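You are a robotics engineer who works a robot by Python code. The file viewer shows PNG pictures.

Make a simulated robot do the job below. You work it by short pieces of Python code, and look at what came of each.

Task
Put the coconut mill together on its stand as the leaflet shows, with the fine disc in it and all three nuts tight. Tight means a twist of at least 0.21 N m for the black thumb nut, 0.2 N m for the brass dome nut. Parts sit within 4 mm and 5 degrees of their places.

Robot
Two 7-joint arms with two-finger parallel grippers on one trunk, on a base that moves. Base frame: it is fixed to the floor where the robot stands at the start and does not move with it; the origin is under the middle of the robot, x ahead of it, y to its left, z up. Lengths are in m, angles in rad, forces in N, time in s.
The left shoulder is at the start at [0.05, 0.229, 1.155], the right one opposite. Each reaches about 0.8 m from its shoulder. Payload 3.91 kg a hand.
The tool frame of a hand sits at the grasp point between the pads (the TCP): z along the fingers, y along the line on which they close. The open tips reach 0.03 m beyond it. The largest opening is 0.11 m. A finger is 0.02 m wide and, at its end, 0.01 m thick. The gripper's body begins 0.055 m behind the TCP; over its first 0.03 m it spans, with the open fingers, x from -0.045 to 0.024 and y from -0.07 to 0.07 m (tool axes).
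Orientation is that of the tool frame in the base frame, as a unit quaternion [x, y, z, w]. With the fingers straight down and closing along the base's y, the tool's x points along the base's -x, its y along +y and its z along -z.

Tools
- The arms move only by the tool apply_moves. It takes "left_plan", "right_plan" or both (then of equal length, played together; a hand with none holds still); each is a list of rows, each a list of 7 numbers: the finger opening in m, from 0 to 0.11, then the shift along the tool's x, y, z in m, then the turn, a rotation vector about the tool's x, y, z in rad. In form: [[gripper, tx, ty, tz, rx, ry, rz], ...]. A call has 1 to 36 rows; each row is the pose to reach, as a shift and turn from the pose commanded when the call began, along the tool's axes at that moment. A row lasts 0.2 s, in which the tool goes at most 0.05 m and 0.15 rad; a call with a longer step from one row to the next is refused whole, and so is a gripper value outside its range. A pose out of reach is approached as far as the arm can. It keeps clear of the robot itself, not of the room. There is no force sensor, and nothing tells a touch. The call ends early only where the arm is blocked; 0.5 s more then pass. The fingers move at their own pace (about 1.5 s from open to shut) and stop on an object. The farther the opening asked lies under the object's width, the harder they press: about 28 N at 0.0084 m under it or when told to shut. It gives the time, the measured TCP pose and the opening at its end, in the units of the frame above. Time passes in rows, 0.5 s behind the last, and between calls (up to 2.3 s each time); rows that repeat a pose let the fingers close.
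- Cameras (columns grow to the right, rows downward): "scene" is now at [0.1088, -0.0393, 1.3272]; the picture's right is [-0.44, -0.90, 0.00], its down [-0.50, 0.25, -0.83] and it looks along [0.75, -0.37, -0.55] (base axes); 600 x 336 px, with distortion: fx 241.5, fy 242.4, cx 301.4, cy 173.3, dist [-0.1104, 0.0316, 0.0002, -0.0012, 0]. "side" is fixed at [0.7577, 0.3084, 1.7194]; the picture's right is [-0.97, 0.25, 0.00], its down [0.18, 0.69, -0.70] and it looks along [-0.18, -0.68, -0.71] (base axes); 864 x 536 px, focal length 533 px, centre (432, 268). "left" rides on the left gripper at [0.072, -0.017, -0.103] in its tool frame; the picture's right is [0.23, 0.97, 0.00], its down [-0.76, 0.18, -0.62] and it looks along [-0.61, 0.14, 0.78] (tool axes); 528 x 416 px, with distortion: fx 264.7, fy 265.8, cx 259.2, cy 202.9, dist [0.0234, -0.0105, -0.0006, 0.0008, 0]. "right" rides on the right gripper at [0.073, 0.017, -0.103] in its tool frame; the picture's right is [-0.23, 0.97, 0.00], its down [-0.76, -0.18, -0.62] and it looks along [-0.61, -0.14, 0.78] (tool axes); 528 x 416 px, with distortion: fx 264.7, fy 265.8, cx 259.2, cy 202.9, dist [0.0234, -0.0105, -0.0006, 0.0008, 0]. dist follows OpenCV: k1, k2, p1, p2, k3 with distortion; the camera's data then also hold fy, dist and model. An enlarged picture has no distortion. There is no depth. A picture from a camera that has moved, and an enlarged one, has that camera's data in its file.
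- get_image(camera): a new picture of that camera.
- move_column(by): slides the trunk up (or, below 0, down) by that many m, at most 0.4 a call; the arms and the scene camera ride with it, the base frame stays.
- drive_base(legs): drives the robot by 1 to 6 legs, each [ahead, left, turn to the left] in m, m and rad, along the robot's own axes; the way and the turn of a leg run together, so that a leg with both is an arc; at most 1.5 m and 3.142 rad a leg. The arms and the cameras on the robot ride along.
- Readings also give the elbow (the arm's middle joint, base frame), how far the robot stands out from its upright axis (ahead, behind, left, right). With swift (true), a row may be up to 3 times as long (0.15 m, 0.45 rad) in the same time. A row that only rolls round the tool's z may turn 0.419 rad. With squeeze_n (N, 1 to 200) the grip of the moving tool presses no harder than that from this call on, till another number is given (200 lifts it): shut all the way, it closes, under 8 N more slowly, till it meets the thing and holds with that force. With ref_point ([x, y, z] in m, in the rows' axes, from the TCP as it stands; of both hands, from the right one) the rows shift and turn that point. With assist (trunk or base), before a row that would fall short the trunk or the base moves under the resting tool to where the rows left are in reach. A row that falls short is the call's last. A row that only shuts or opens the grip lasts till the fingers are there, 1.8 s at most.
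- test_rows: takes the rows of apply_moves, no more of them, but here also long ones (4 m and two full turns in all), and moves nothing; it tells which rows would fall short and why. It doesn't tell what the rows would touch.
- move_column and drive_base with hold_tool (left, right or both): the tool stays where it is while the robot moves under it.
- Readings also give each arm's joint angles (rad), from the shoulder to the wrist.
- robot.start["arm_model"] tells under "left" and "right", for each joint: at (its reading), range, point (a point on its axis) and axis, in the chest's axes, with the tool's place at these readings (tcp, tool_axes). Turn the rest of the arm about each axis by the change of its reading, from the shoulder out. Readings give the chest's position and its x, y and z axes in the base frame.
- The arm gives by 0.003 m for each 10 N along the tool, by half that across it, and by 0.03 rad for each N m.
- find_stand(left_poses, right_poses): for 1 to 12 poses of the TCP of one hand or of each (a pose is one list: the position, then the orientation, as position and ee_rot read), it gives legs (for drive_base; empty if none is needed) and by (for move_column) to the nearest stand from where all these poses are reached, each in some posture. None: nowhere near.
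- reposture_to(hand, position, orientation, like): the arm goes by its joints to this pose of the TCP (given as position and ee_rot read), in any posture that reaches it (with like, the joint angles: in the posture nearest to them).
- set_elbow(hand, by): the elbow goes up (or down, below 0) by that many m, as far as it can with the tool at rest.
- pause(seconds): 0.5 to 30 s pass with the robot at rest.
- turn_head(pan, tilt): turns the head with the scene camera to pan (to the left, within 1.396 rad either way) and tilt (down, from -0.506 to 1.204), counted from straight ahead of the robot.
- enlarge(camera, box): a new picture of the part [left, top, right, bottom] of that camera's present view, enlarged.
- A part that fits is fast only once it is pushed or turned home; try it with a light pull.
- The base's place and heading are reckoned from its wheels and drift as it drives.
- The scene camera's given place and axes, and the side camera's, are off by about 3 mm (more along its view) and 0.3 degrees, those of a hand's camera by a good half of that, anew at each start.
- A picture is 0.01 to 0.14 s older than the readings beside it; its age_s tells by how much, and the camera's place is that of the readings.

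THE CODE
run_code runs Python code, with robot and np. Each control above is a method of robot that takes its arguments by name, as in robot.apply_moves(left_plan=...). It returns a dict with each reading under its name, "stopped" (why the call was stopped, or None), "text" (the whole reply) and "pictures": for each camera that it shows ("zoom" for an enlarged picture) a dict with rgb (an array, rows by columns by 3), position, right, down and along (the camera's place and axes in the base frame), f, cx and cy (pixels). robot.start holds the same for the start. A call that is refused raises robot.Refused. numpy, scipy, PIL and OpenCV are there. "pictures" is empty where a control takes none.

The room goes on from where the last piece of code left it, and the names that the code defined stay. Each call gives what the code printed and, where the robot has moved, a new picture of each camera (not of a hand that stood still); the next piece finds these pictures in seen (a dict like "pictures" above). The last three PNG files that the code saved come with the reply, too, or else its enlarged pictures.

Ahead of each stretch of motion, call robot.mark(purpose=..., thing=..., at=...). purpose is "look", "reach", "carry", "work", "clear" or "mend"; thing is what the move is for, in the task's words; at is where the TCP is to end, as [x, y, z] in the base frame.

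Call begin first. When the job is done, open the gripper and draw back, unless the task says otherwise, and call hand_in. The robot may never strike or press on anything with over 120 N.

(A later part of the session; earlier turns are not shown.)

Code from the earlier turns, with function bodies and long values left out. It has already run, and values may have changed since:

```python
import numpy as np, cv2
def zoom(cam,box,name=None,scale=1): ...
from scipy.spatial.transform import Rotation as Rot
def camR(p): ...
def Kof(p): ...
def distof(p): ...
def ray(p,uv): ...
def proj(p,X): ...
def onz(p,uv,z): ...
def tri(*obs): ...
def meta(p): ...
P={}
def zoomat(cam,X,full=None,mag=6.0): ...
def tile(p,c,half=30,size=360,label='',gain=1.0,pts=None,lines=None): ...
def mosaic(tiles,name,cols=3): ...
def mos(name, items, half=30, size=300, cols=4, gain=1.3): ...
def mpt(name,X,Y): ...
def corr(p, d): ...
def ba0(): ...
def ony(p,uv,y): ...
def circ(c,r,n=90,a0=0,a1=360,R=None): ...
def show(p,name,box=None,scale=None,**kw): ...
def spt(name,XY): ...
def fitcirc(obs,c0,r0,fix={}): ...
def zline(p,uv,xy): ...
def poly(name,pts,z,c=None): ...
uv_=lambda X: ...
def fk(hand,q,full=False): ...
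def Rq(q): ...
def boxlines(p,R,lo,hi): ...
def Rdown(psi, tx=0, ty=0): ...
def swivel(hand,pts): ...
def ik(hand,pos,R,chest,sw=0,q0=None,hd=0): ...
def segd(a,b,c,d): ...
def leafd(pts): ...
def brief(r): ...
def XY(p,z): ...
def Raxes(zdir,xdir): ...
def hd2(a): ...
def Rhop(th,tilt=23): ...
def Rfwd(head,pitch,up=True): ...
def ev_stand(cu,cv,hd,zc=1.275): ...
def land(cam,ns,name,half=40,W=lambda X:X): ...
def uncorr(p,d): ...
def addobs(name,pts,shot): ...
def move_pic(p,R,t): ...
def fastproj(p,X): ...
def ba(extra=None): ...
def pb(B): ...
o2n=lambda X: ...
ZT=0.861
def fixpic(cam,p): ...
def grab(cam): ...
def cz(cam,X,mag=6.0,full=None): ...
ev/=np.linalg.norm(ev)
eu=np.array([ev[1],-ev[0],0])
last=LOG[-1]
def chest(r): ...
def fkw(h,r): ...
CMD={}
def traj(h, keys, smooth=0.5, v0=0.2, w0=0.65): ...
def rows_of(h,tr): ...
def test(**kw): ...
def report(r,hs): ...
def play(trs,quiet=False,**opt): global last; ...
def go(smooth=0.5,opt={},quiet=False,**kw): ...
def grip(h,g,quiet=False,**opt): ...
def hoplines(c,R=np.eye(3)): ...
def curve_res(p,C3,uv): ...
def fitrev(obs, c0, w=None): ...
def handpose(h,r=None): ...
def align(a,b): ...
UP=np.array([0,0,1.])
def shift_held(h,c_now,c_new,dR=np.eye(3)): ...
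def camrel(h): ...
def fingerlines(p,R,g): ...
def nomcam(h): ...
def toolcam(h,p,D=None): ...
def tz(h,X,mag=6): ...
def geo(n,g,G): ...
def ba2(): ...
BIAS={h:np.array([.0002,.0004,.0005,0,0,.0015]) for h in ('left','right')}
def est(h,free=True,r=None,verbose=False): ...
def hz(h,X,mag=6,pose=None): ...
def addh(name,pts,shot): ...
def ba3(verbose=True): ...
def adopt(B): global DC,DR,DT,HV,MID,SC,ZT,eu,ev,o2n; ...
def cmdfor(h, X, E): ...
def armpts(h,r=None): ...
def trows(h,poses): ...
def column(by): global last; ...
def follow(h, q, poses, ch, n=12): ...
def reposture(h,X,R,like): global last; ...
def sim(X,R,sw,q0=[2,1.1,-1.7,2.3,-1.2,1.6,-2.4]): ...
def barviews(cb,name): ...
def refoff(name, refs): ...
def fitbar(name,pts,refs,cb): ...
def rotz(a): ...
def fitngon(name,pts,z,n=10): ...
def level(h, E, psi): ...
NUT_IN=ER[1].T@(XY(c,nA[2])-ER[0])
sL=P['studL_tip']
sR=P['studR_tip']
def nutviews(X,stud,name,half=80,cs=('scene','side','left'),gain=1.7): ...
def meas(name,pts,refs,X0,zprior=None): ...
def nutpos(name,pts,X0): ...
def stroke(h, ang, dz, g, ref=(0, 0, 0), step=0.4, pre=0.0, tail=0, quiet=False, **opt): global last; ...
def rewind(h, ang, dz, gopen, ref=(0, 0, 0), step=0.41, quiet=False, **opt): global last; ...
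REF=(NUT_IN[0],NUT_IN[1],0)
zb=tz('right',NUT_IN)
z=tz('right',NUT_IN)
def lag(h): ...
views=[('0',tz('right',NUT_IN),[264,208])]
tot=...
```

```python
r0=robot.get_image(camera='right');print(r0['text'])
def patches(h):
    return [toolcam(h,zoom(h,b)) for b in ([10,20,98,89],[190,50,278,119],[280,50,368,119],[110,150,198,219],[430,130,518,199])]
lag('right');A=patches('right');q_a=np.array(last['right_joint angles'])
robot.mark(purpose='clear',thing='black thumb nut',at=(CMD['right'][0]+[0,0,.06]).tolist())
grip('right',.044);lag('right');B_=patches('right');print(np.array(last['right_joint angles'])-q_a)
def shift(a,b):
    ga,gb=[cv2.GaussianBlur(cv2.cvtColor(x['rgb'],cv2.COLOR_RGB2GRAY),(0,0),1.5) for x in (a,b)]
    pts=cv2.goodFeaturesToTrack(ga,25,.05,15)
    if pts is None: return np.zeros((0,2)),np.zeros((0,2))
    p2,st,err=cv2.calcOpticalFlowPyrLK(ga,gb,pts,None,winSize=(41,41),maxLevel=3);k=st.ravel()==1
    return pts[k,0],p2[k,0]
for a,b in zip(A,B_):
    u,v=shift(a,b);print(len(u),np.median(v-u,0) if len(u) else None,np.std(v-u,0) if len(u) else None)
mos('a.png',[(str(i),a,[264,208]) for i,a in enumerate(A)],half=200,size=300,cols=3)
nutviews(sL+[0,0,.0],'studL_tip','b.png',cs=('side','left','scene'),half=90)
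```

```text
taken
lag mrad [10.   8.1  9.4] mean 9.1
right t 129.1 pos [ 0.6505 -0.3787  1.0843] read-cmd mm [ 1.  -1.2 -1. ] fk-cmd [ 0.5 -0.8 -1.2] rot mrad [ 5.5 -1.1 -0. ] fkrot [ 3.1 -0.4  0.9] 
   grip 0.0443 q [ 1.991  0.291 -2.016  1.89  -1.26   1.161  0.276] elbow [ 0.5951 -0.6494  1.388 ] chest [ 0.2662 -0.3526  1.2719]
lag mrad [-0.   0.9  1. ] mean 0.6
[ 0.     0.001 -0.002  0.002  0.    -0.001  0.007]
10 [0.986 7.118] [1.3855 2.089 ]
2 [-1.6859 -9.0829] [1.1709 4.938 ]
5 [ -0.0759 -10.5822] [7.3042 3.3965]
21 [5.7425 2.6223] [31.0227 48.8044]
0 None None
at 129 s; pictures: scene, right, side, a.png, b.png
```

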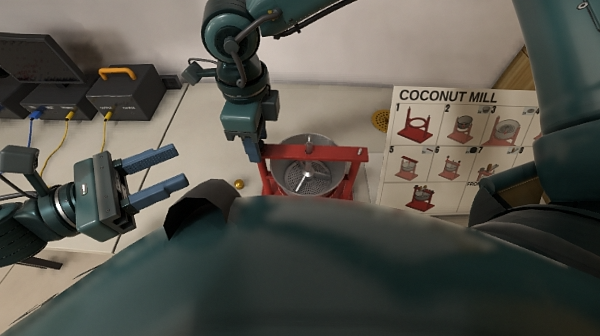

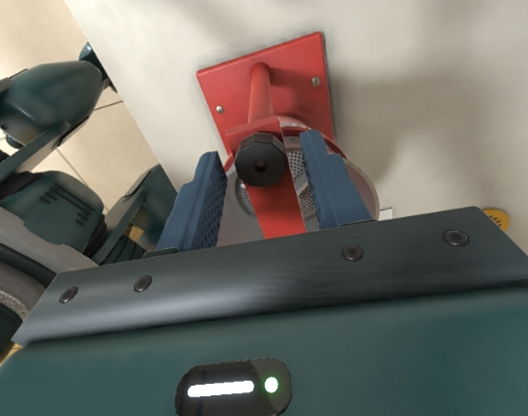

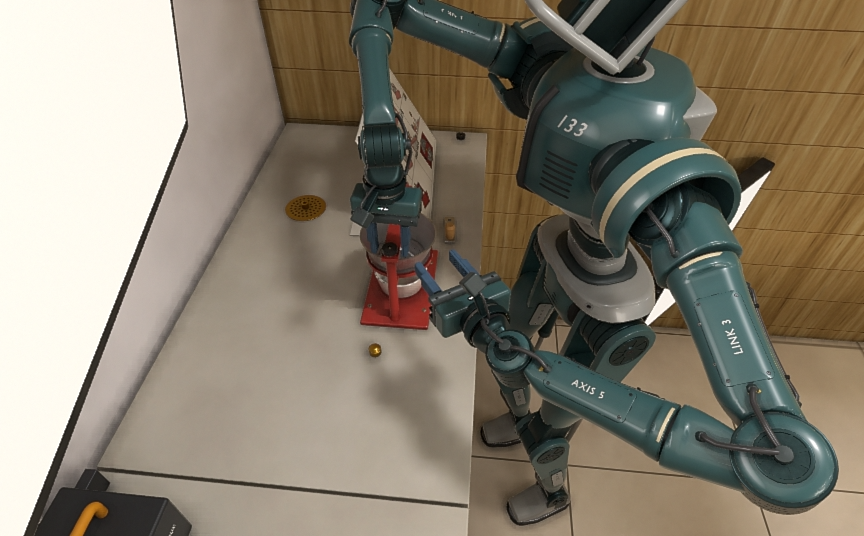

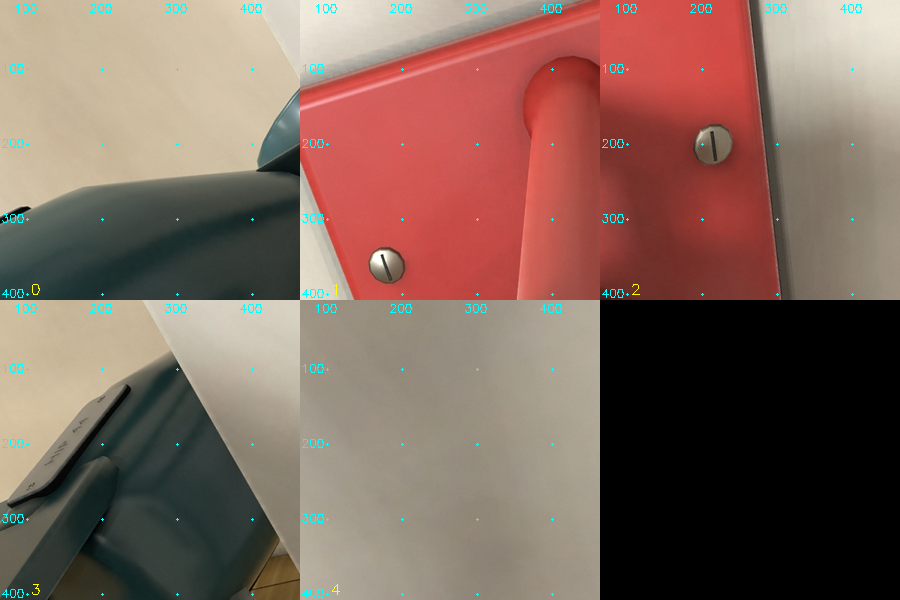

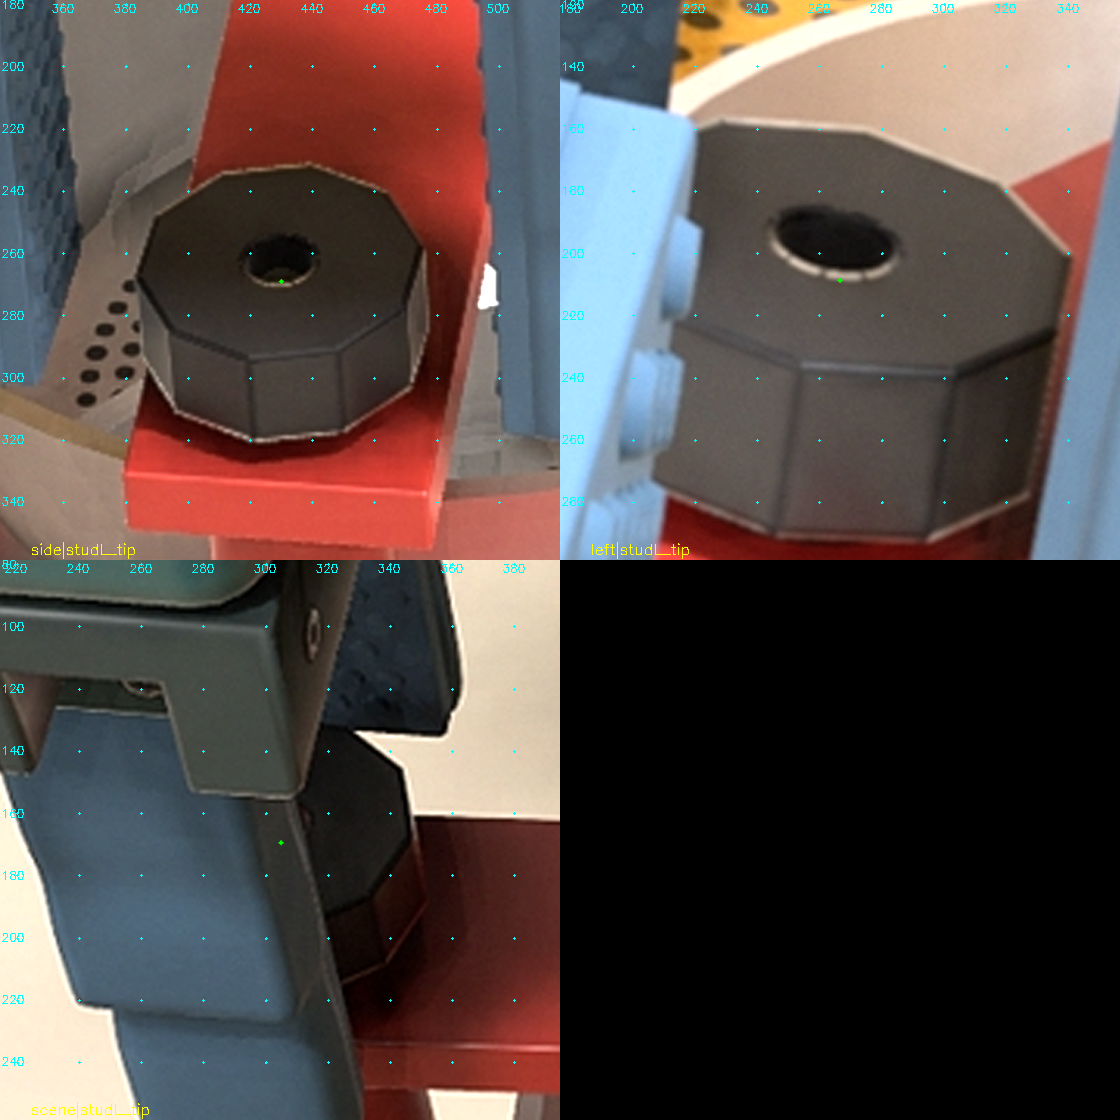

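```python
nB=P['nutB'];CH=np.array(last['chest position'])
PSB=57.2
RBn=Rot.from_rotvec(np.radians(5)*hd2(PSB+90)).as_matrix()@Rdown(PSB);print(RBn[:,2]@hd2(PSB),RBn[:,2]@ev)
gB=XY(nB,ZT+.0085)-RBn[:,2]*.0235;print(gB)
p0=CMD['right'][0]
kr=[dict(p=XY(p0,1.14),v=.12),dict(p=[.62,-.52,1.19],v=.2),dict(p=[.53,-.70,1.19],v=.2),dict(p=[.40,-.88,1.12],R=RBn,v=.2),dict(p=gB-RBn[:,2]*.14+ev*.01,v=.18),dict(p=gB-RBn[:,2]*.06+ev*.01,v=.1)]
poses=[];R_=CMD['right'][1]
for k in kr: R_=k.get('R',R_);poses.append((k['p'],R_))
qs=follow('right',last['right_joint angles'],poses+[(gB,RBn)],CH,10)
for q,(X,_) in zip(qs,poses+[(gB,RBn)]):
    p,_,pts=fk('right',q,True);pts=pts+CH;print(np.round(q,2),round(np.linalg.norm(p+CH-X)*1000,1),'elbow',np.round(uv_(pts[3]),3),'wrist',np.round(uv_(pts[5]),3))
test(right=kr+[dict(p=gB)])
```

```text
-0.08715574274765817 -0.08507090973005983
[ 0.3219 -1.0023  0.8926]
[ 2.08  0.31 -1.93  1.87 -1.15  1.27  0.23] 0.0 elbow [ 0.775 -0.417  1.412] wrist [ 0.74  -0.129  1.33 ]
[ 2.25  0.81 -1.96  2.14 -1.12  1.44  0.04] 0.0 elbow [ 0.741 -0.572  1.41 ] wrist [ 0.762 -0.273  1.38 ]
[ 2.44  1.61 -1.97  2.37 -1.24  1.92 -0.35] 0.0 elbow [ 0.614 -0.724  1.271] wrist [ 0.739 -0.473  1.38 ]
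[ 1.92  2.32 -1.56  2.24 -1.68  1.97 -1.12] 0.0 elbow [ 0.407 -0.726  1.204] wrist [ 0.683 -0.671  1.309]
[ 1.91  2.47 -1.75  1.88 -1.9   1.68 -1.58] 0.0 elbow [ 0.368 -0.707  1.193] wrist [ 0.655 -0.791  1.221]
[ 1.98  2.48 -1.98  1.78 -2.01  1.49 -1.61] 0.0 elbow [ 0.37  -0.701  1.171] wrist [ 0.654 -0.798  1.142]
[ 2.07  2.47 -2.14  1.62 -2.06  1.35 -1.67] 0.0 elbow [ 0.383 -0.699  1.151] wrist [ 0.652 -0.813  1.082]
30 rows: every row is in reach
at 129 s; pictures: scene, side
```

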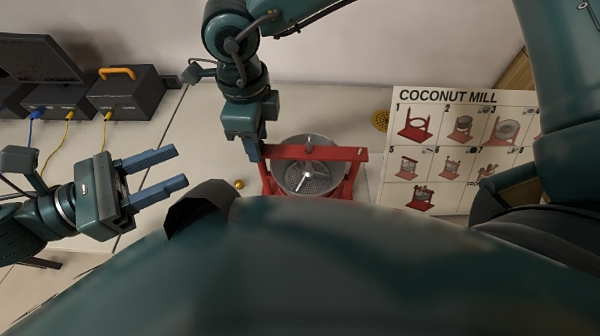

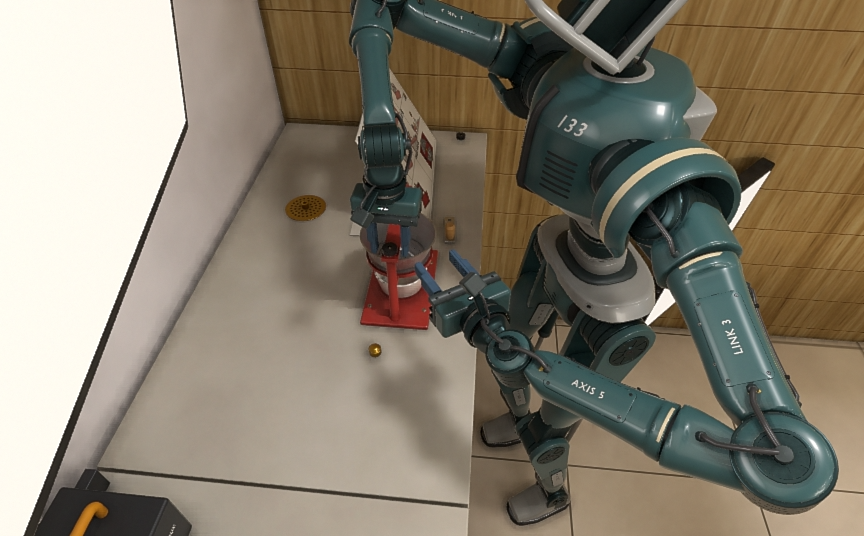

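```python
robot.mark(purpose='reach',thing='black thumb nut',at=gB.tolist())
kr[-1]=dict(p=gB-RBn[:,2]*.045+ev*.008,v=.1)
go(right=kr)
ER=est('right',True,verbose=True);pts=armpts('right');print('wrist',uv_(pts[5]),'elbow',uv_(pts[3]))
z=hz('right',nB,6,ER);show(z,'b.png',grid=False,gain=1.8,pts=proj(z,nB))
z=cz('side',XY(nB,.98),4);show(z,'a.png',grid=False,gain=1.3)
```

```text
right t 135.5 pos [ 0.3262 -0.9916  0.9364] read-cmd mm [-0.6 -0.1 -1. ] fk-cmd [ 0.3 -0.6 -1. ] rot mrad [-0.9  1.1 -0.3] fkrot [-1.9  3.   1.2] 
   grip 0.0443 q [ 1.684  2.361 -2.051  1.745 -1.826  1.197 -1.527] elbow [ 0.1149 -0.8127  1.2422] chest [ 0.2662 -0.3526  1.2719]
[[-0.6 -0.1 -1.  -0.9  1.1 -0.3]
 [ 0.3 -0.6 -1.  -1.9  3.   1.2]
 [-1.1 -0.3  2.4 -1.9  2.1  1.6]]
wrist [ 0.654  -0.8009  1.1256] elbow [ 0.3865 -0.7238  1.2392]
at 135 s; pictures: scene, right, side, b.png, a.png
```

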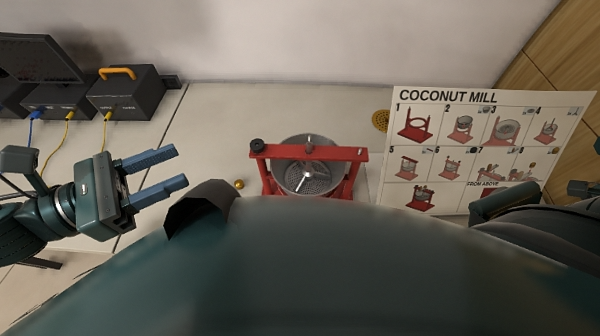

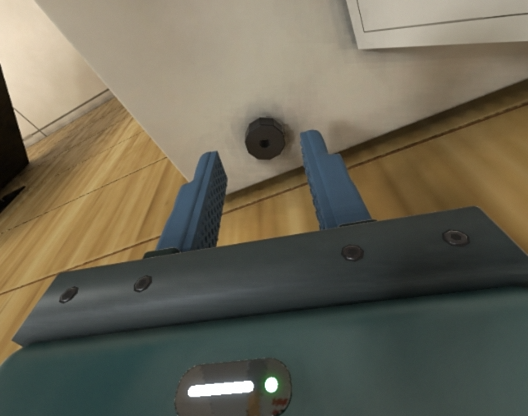

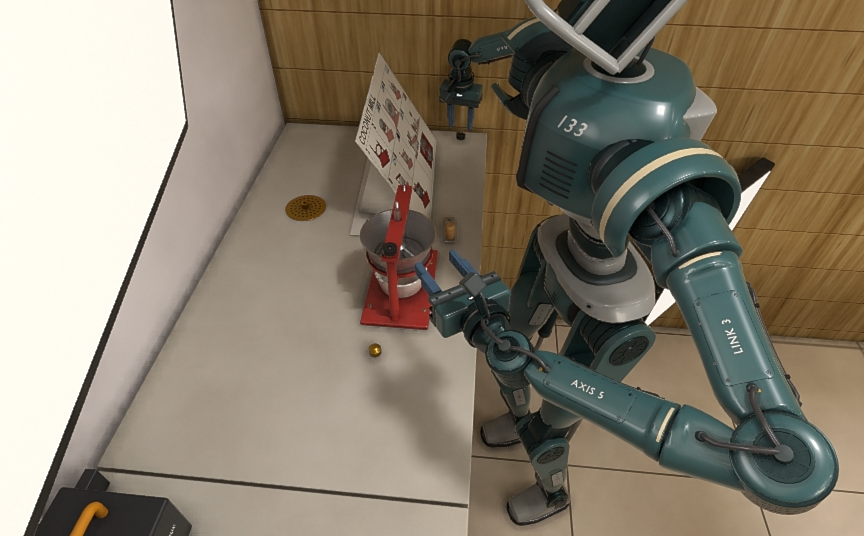

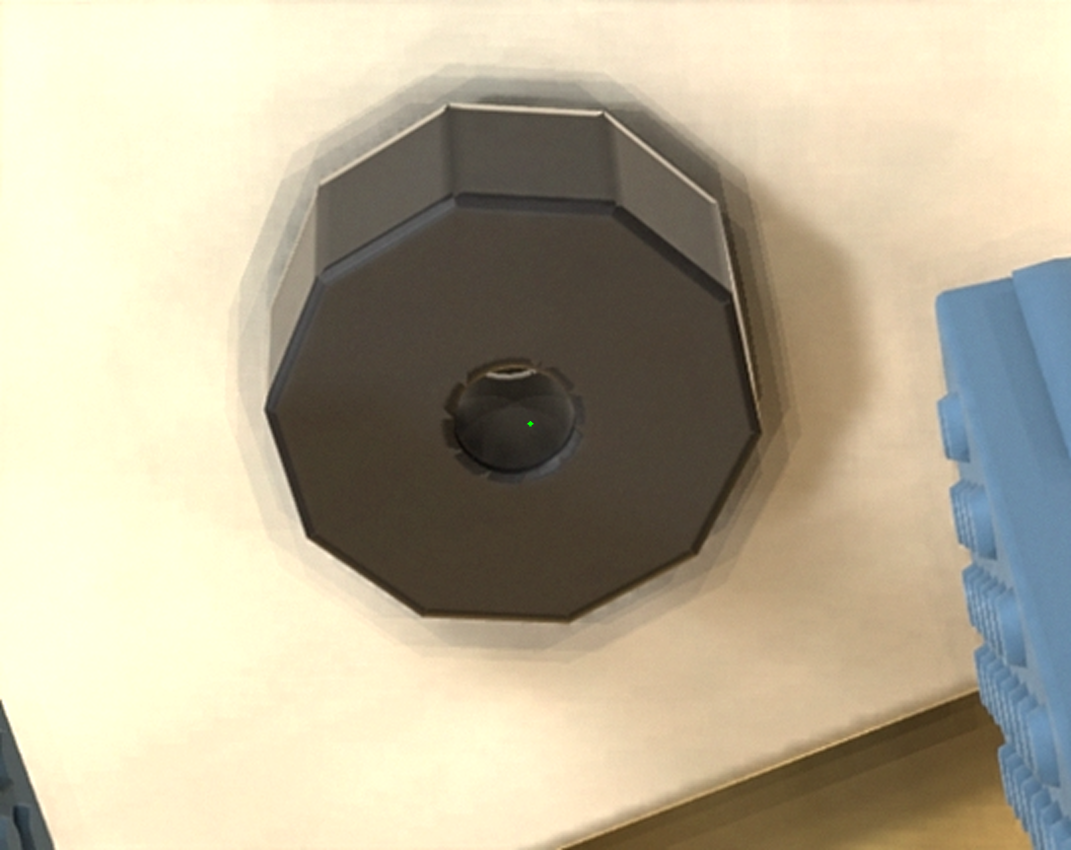

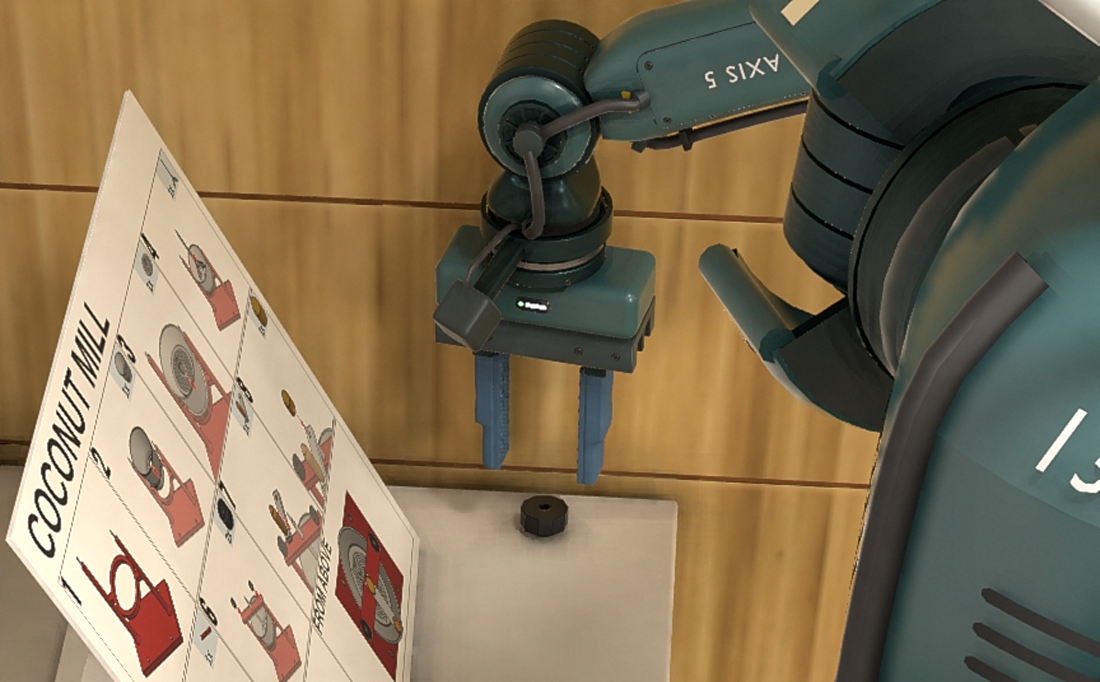

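```python
c,r_,ph=fitngon('b.png',[(266,409),(318,277),(455,194),(617,202),(731,301),(760,431),(698,554),(570,622),(421,615),(306,537)],nB[2]-.0003)
zs_=hz('right',eu*.72+ev*-.88+UP*.87,4,ER);show(zs_,'c.png',grid=False,gain=1.3)
def vz(p,uv):
    d=ray(p,uv);return np.array([p['position']@ev,p['position'][2]]),np.array([d@ev,d[2]])
o1,d1=vz(*spt('a.png',(760,482)))
pf=move_pic(toolcam('right',grab('right')),ER[1],ER[0])
g=cv2.cvtColor(pf['rgb'],cv2.COLOR_RGB2GRAY)
print([ (y,int(g[y,440])) for y in range(112,142,2)])
```

```text
centre [ 0.3202 -1.0033] r 0.01393 vertex at -13.57
[(112, 51), (114, 25), (116, 26), (118, 26), (120, 31), (122, 39), (124, 49), (126, 55), (128, 59), (130, 63), (132, 67), (134, 44), (136, 53), (138, 76), (140, 78)]
at 135 s; pictures: c.png
```

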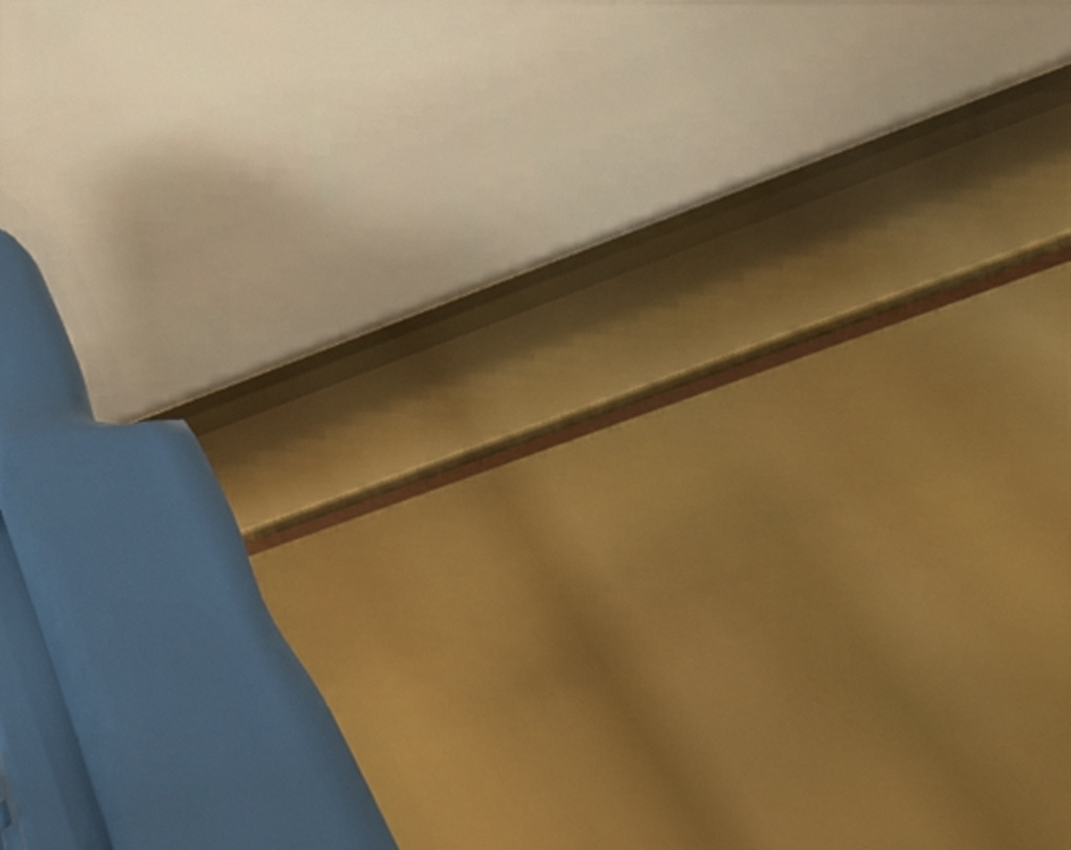

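```python
o2_,d2=vz(*spt('c.png',(640,401)));t=np.linalg.solve(np.c_[d1,-d2],o2_-o1);WV=(o1+d1*t[0]);print('wall v,z',WV)
PSB=ph+72
RBn=Rot.from_rotvec(np.radians(5)*hd2(PSB+90)).as_matrix()@Rdown(PSB)
gB=XY(c,ZT+.0085)-RBn[:,2]*.0237
cor=np.array([[-.046,s*.02,-.055] for s in (1,-1)]+[[-.025,s*.06,-.055] for s in (1,-1)])@RBn.T+gB
gap=min((cor@ev).min(),(gB-RBn[:,2]*.19)@ev-.052)-WV[0];print('gap',gap,cor@ev-WV[0])
assert gap>.008
Rc=RBn@ER[1].T@CMD['right'][1]
go(right=[dict(p=cmdfor('right',gB-RBn[:,2]*.02,ER),R=Rc,v=.05,g=.04),dict(p=cmdfor('right',gB,ER),v=.04)],smooth=.3)
grip('right',0.0)
ER=est('right',False,verbose=True)
z=hz('right',nB,6,ER);show(z,'b.png',grid=False,gain=1.8)
```

```text
wall v,z [-0.8823  0.8688]
gap 0.009583532599019451 [0.0096 0.0174 0.0222 0.0458]
right t 137.1 pos [ 0.3221 -1.001   0.8926] read-cmd mm [ 0.5  0.4 -0. ] fk-cmd [ 0.5  0.4 -1.3] rot mrad [-2.6  5.4 -5.1] fkrot [-0.8  4.7 -3.6] 
   grip 0.0402 q [ 1.782  2.327 -2.204  1.625 -1.859  1.107 -1.578] elbow [ 0.1261 -0.8162  1.2186] chest [ 0.2661 -0.3526  1.2719]
right t 137.9 pos [ 0.3223 -1.0011  0.8927] read-cmd mm [0.7 0.3 0.1] fk-cmd [ 1.1  0.  -1. ] rot mrad [-2.6  5.4 -5.1] fkrot [-2.6  2.3 -3.6] 
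   grip 0.027 q [ 1.782  2.327 -2.203  1.625 -1.859  1.105 -1.578] elbow [ 0.1261 -0.8162  1.2186] chest [ 0.2662 -0.3525  1.2719]
[[ 0.7  0.3  0.1 -2.6  5.4 -5.1]
 [ 1.1  0.  -1.  -2.6  2.3 -3.6]
 [-0.5 -0.8  0.6 -3.4  3.6 -2.6]]
at 138 s; pictures: scene, right, side, b.png
```

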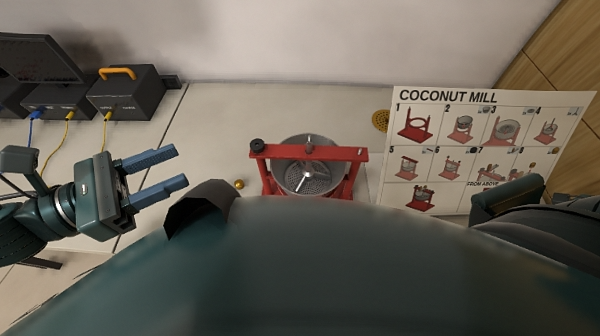

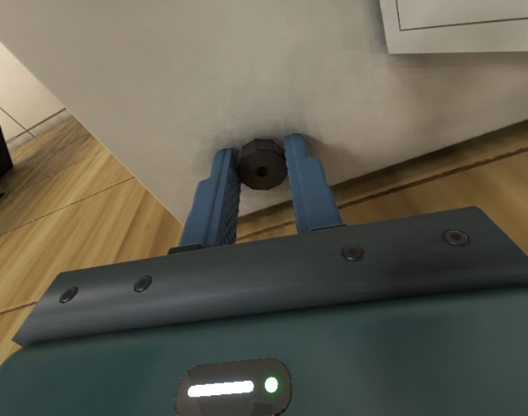

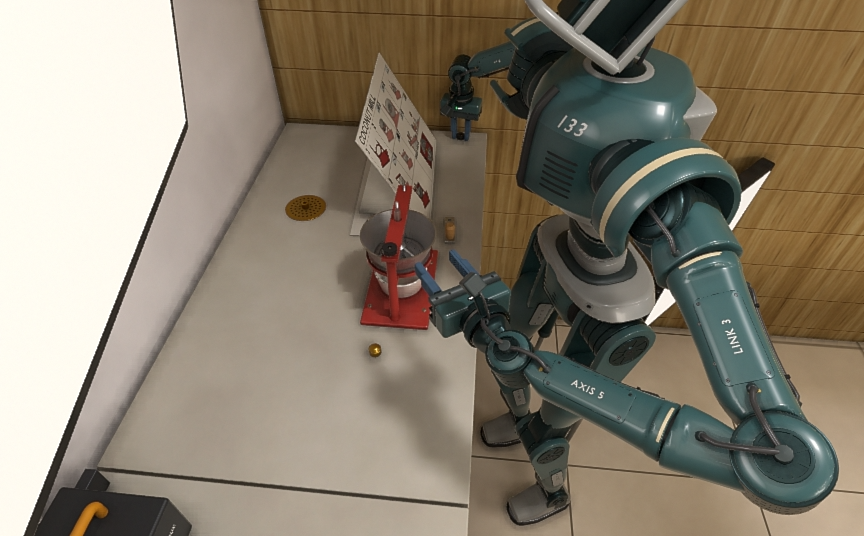

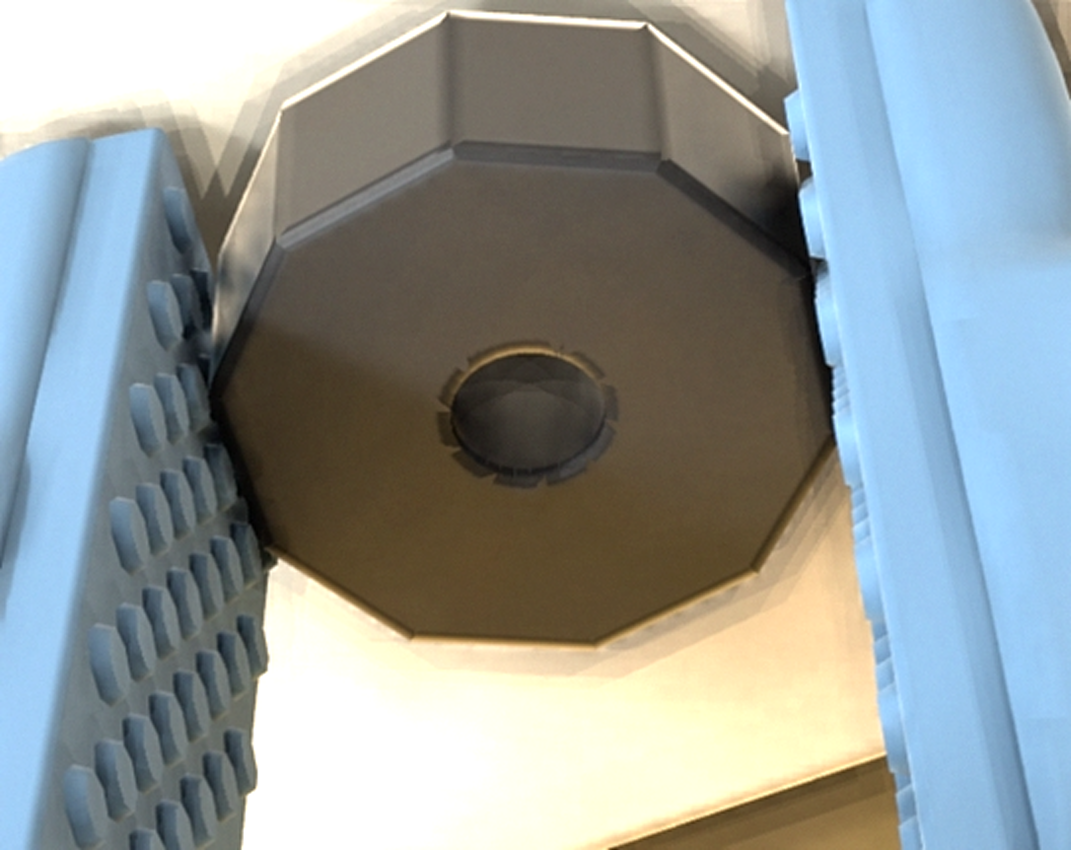

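```python
c,r_,ph=fitngon('b.png',[(211,396),(275,240),(453,143),(665,154),(759,572),(598,645),(410,638),(270,553)],nB[2]-.0003)
NB_IN=ER[1].T@(XY(c,nB[2])-ER[0]);NB_UP=ER[1].T@UP;print(NB_IN,NB_UP)
def Rheld(psi,up_in): 
    R=Rdown(psi);return align(R@up_in,UP)@R
BIAS['right'][:]=[0,0,.0002,.001,0,0]
def planB(PS):
    Rt=Rheld(PS,NB_UP);tg=XY(sR,sR[2]+.005+.015)-Rt@NB_IN-BIAS['right'][:3];p0=CMD['right'][0]
    return [dict(p=p0+[0,0,.035]+ev*.012,v=.08),dict(p=XY(p0,1.03)+ev*.04,v=.18),dict(p=[.41,-.88,1.12],R=Rheld(90,NB_UP),v=.2),dict(p=[.535,-.70,1.17],R=Rheld(150,NB_UP),v=.2,w=.7),dict(p=XY(tg,1.14),R=Rt,v=.2,w=.7),dict(p=tg,v=.07)]
kr=planB(215)
poses=[];R_=CMD['right'][1]
for k in kr: R_=k.get('R',R_);poses.append((k['p'],R_))
qs=follow('right',last['right_joint angles'],poses,CH,10)
for q,(X,_) in zip(qs,poses):
    p,_,pts=fk('right',q,True);pts=pts+CH;print(np.round(q,2),round(np.linalg.norm(p+CH-X)*1000,1),'elbow',np.round(uv_(pts[3]),3),'wrist',np.round(uv_(pts[5]),3))
print(len(traj('right',kr)));test(right=kr)
```

```text
centre [ 0.3211 -1.0037] r 0.01395 vertex at -13.25
[-0.0008  0.0004  0.0169] [-0.0896 -0.0005 -0.996 ]
[ 1.71  2.36 -2.08  1.74 -1.84  1.19 -1.55] 0.0 elbow [ 0.385 -0.723  1.233] wrist [ 0.651 -0.8    1.117]
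[ 1.58  2.45 -1.74  1.96 -1.73  1.43 -1.49] 0.0 elbow [ 0.36  -0.714  1.265] wrist [ 0.651 -0.772  1.219]
[ 1.54  2.34 -1.42  2.25 -1.56  1.65 -1.66] 0.0 elbow [ 0.39  -0.727  1.281] wrist [ 0.683 -0.668  1.309]
[ 1.59  1.65 -1.19  2.44 -1.36  1.8  -1.81] 0.0 elbow [ 0.601 -0.729  1.279] wrist [ 0.727 -0.469  1.359]
[ 1.52  1.08 -1.27  2.39 -1.46  1.7  -2.43] 0.0 elbow [ 0.743 -0.627  1.269] wrist [ 0.73  -0.333  1.329]
[ 1.43  1.09 -1.33  2.41 -1.59  1.63 -2.44] 0.0 elbow [ 0.739 -0.631  1.254] wrist [ 0.73  -0.333  1.291]
31
31 rows: every row is in reach
at 138 s; pictures: scene, side
```

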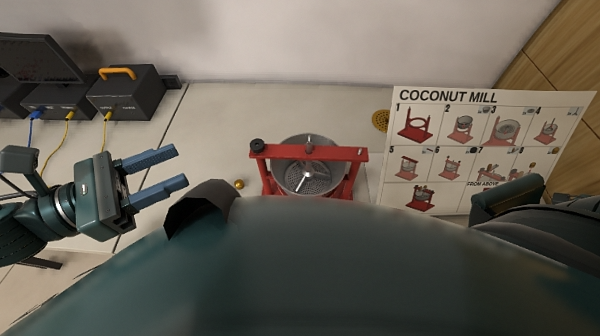

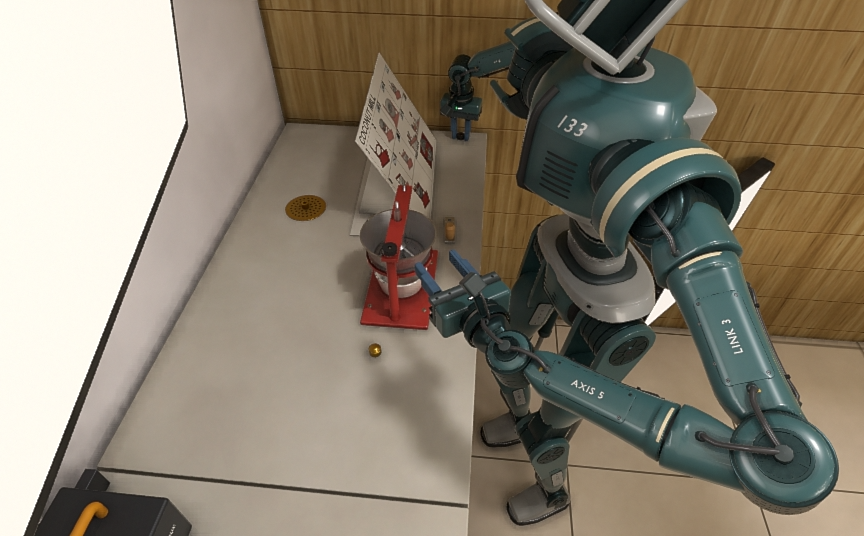

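```python
kr=planB(233)
tr=traj('right',kr);txt=robot.test_rows(right_plan=rows_of('right',tr))['text'];print(len(tr),txt);assert 'every row' in txt
robot.mark(purpose='carry',thing='black thumb nut',at=kr[-1]['p'].tolist())
play({'right':tr})
ER=est('right',True,verbose=True);EL=est('left',True)
nt=ER[0]+ER[1]@NB_IN;print('by hand',(nt-sR)*1000)
nutviews(sR+[0,0,.008],'studR_tip','a.png',cs=('scene','side','left'),half=80)
```

```text
33 every row is in reach
right t 145.0 pos [ 0.5834 -0.5549  1.1018] read-cmd mm [-0.6  0.5 -0.2] fk-cmd [ 0.5 -0.4 -0.1] rot mrad [ 4.8  5.1 -1. ] fkrot [ 3.2  1.1 -1.7] 
   grip 0.027 q [ 1.403  1.108 -1.304  2.4   -1.566  1.618 -2.78 ] elbow [ 0.4711 -0.8484  1.2495] chest [ 0.2662 -0.3526  1.2713]
[[-0.6  0.5 -0.2  4.8  5.1 -1. ]
 [ 0.5 -0.4 -0.1  3.2  1.1 -1.7]
 [ 0.7 -0.3  1.3  2.   1.8 -0.2]]
by hand [ 0.1131 -0.0175 20.0785]
at 145 s; pictures: scene, right, side, a.png
```

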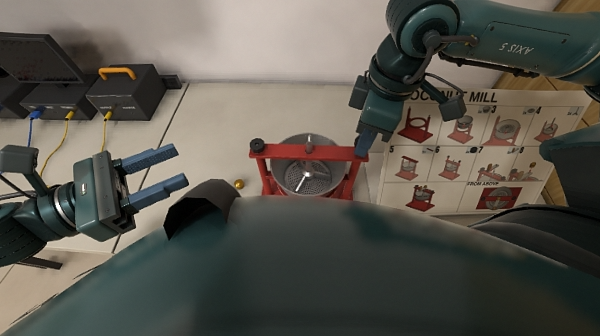

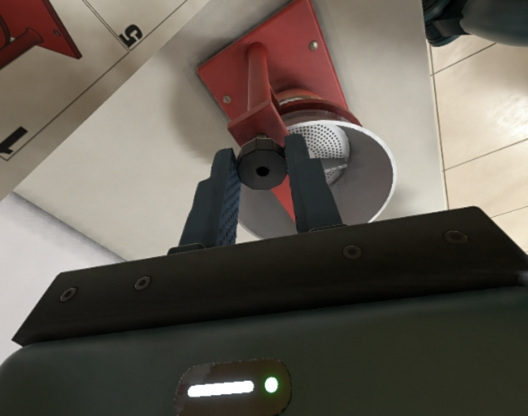

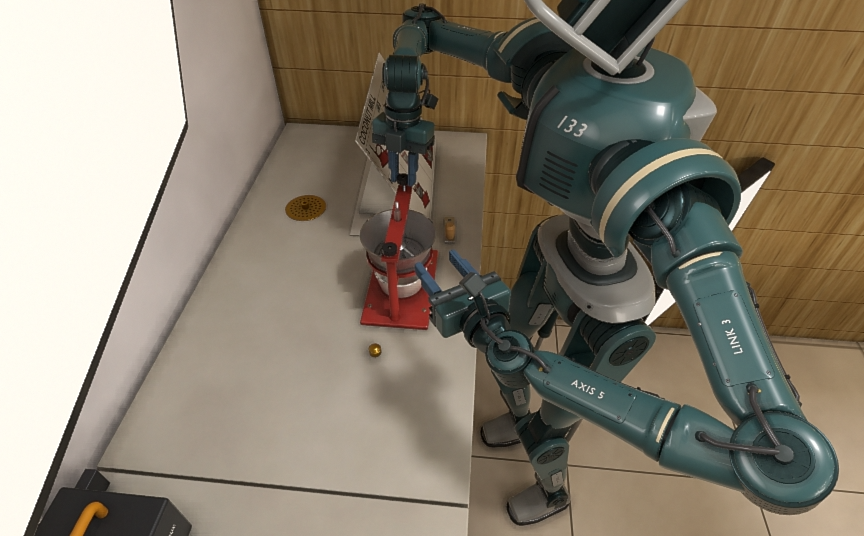

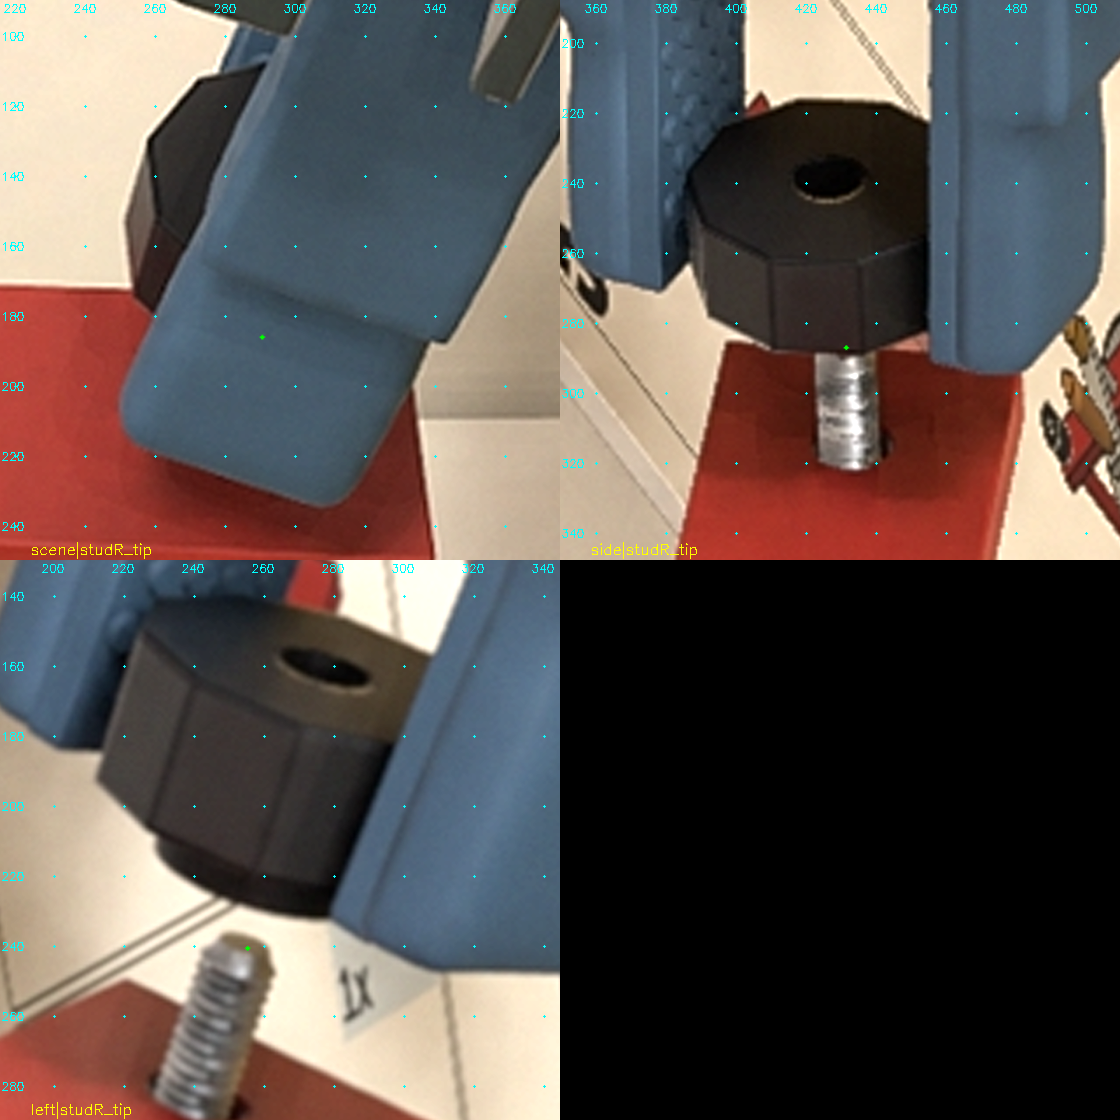

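```python
m=meas('a.png',[(829,178),(325,667)],[(244,941)],nt,nt[2]);print((m-sR)*1000)
# scene check of the sideways offset from the nut's corners
z=cz('scene',sR+[0,0,.008]);hx=np.degrees(np.arctan2(ER[1][1,0],ER[1][0,0]))
dec=np.array([m+[0,0,-.0003]+.0139*hd2(hx+36*k) for k in range(11)])
z2=cz('scene',P['studL_tip']+[0,0,.003])
mos('b.png',[('nutB',z,proj(z,m),None,[proj(z,dec)]),('nutA',z2,proj(z2,sL+[0,0,.0026]),proj(z2,[sL+[0,0,.0026]]),[proj(z2,circ(sL+[0,0,.0026],.0139))])],half=60,size=560,cols=2,gain=1.8)
```

```text
[ 0.5859 -0.5537  1.0855] [ 0.3 -0.1 -0.3 -0.  -0.1]
[ 0.7814 -0.3348 20.0066]
at 145 s; pictures: b.png
```

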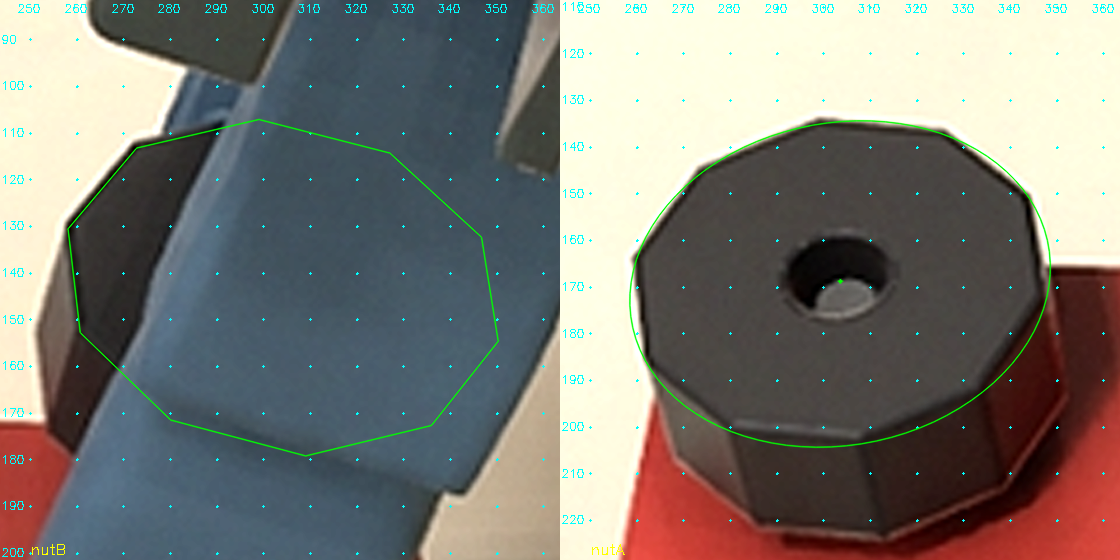

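```python
p0=CMD['right'][0];d=XY(sR-m,0)
go(right=[dict(p=p0+d+[0,0,-.002],t=.35),dict(p=p0+d+[0,0,-.0125],v=.012)],smooth=.3)
ER=est('right',False,verbose=True)
nutviews(sR+[0,0,.0],'studR_tip','a.png',cs=('side','left'),half=80)
```

```text
right t 146.9 pos [ 0.5828 -0.5545  1.0895] read-cmd mm [-0.4  0.6 -0. ] fk-cmd [ 0.6 -1.  -0.6] rot mrad [ 0.3  0.8 -4. ] fkrot [ 2.6  0.9 -3.8] 
   grip 0.027 q [ 1.372  1.112 -1.325  2.405 -1.611  1.595 -2.78 ] elbow [ 0.47   -0.8493  1.2455] chest [ 0.2662 -0.3527  1.2713]
[[-0.4  0.6 -0.   0.3  0.8 -4. ]
 [ 0.6 -1.  -0.6  2.6  0.9 -3.8]
 [-1.1 -1.5  2.1  2.5  1.2 -1.5]]
at 147 s; pictures: scene, right, side, a.png
```

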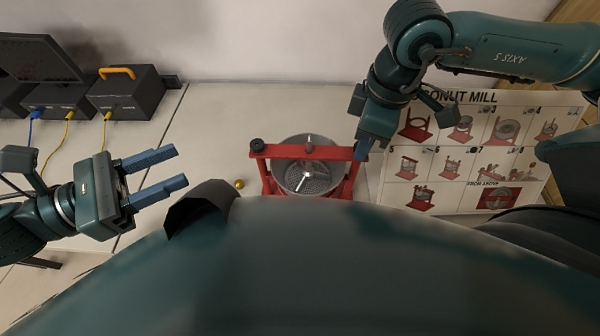

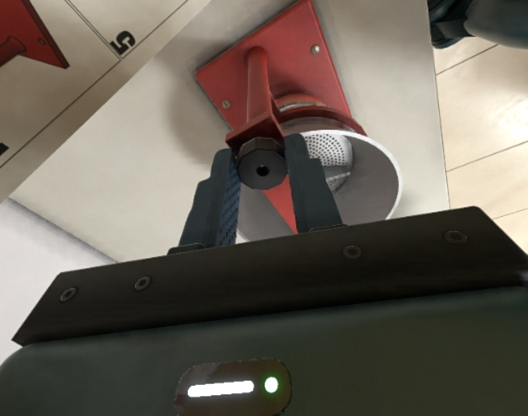

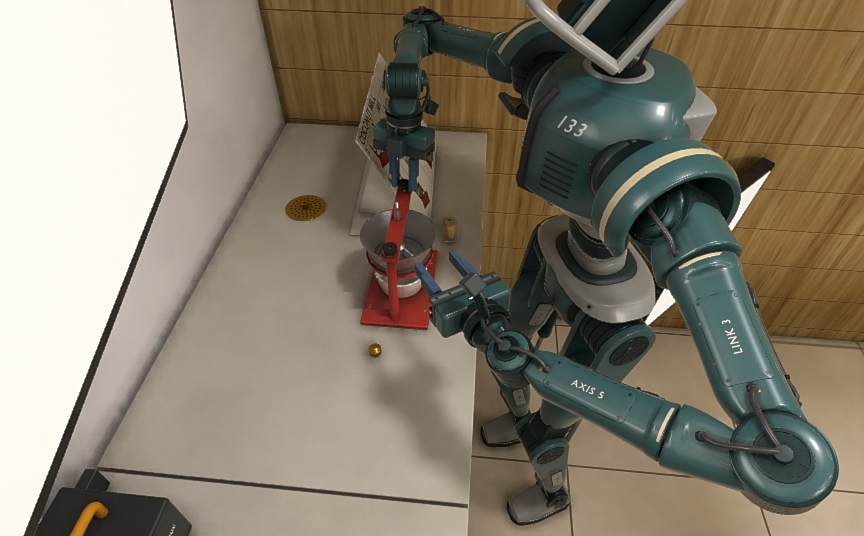

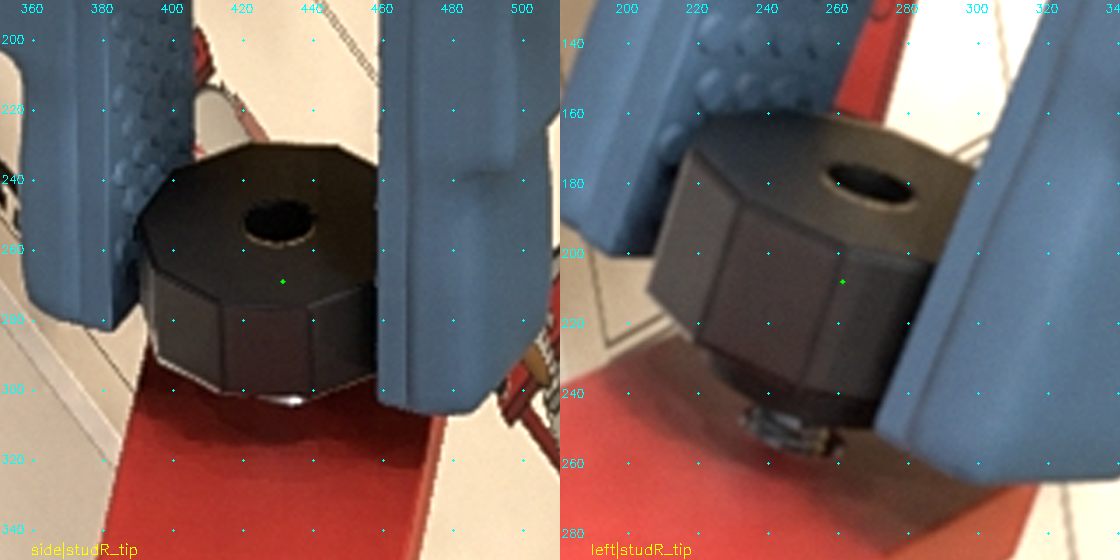

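```python
LOFF=np.array([-4,-7])/3.5/1588.
NUT_IN=np.array([0,0,.0169])
p0,R0=CMD['right'];ax=p0+R0@np.array([NB_IN[0],0.0001,NB_IN[2]]);print(ax-sR)
Rv=Rdown(236);pv=ax+[0,0,.0169-.0003]
robot.mark(purpose='work',thing='black thumb nut',at=pv.tolist())
tr=[(p0,R0,.036)]+[(p0+(pv-p0)*f,R0@Rot.from_rotvec(Rot.from_matrix(R0.T@Rv).as_rotvec()*f).as_matrix(),.036) for f in (.5,1,1)]+[(pv,Rv,0.)]
play({'right':tr})
zb=tz('right',NUT_IN)
print(robot.test_rows(right_plan=[[0,0,0,.0001*i,0,0,.38*i] for i in range(1,16)])['text'])
```

```text
[-0.0006  0.0002  0.0073]
right t 148.6 pos [ 0.5842 -0.5528  1.0895] read-cmd mm [-0.3  0.4  0.1] fk-cmd [ 0.7 -0.3 -0.4] rot mrad [-3.5 -1.9 -2.6] fkrot [-4.  -3.2 -1.1] 
   grip 0.027 q [ 1.395  1.03  -1.347  2.36  -1.587  1.689 -2.796] elbow [ 0.4931 -0.8362  1.2457] chest [ 0.2661 -0.3526  1.2713]
every row is in reach
at 149 s; pictures: scene, right, side, 469_zoom.png
```

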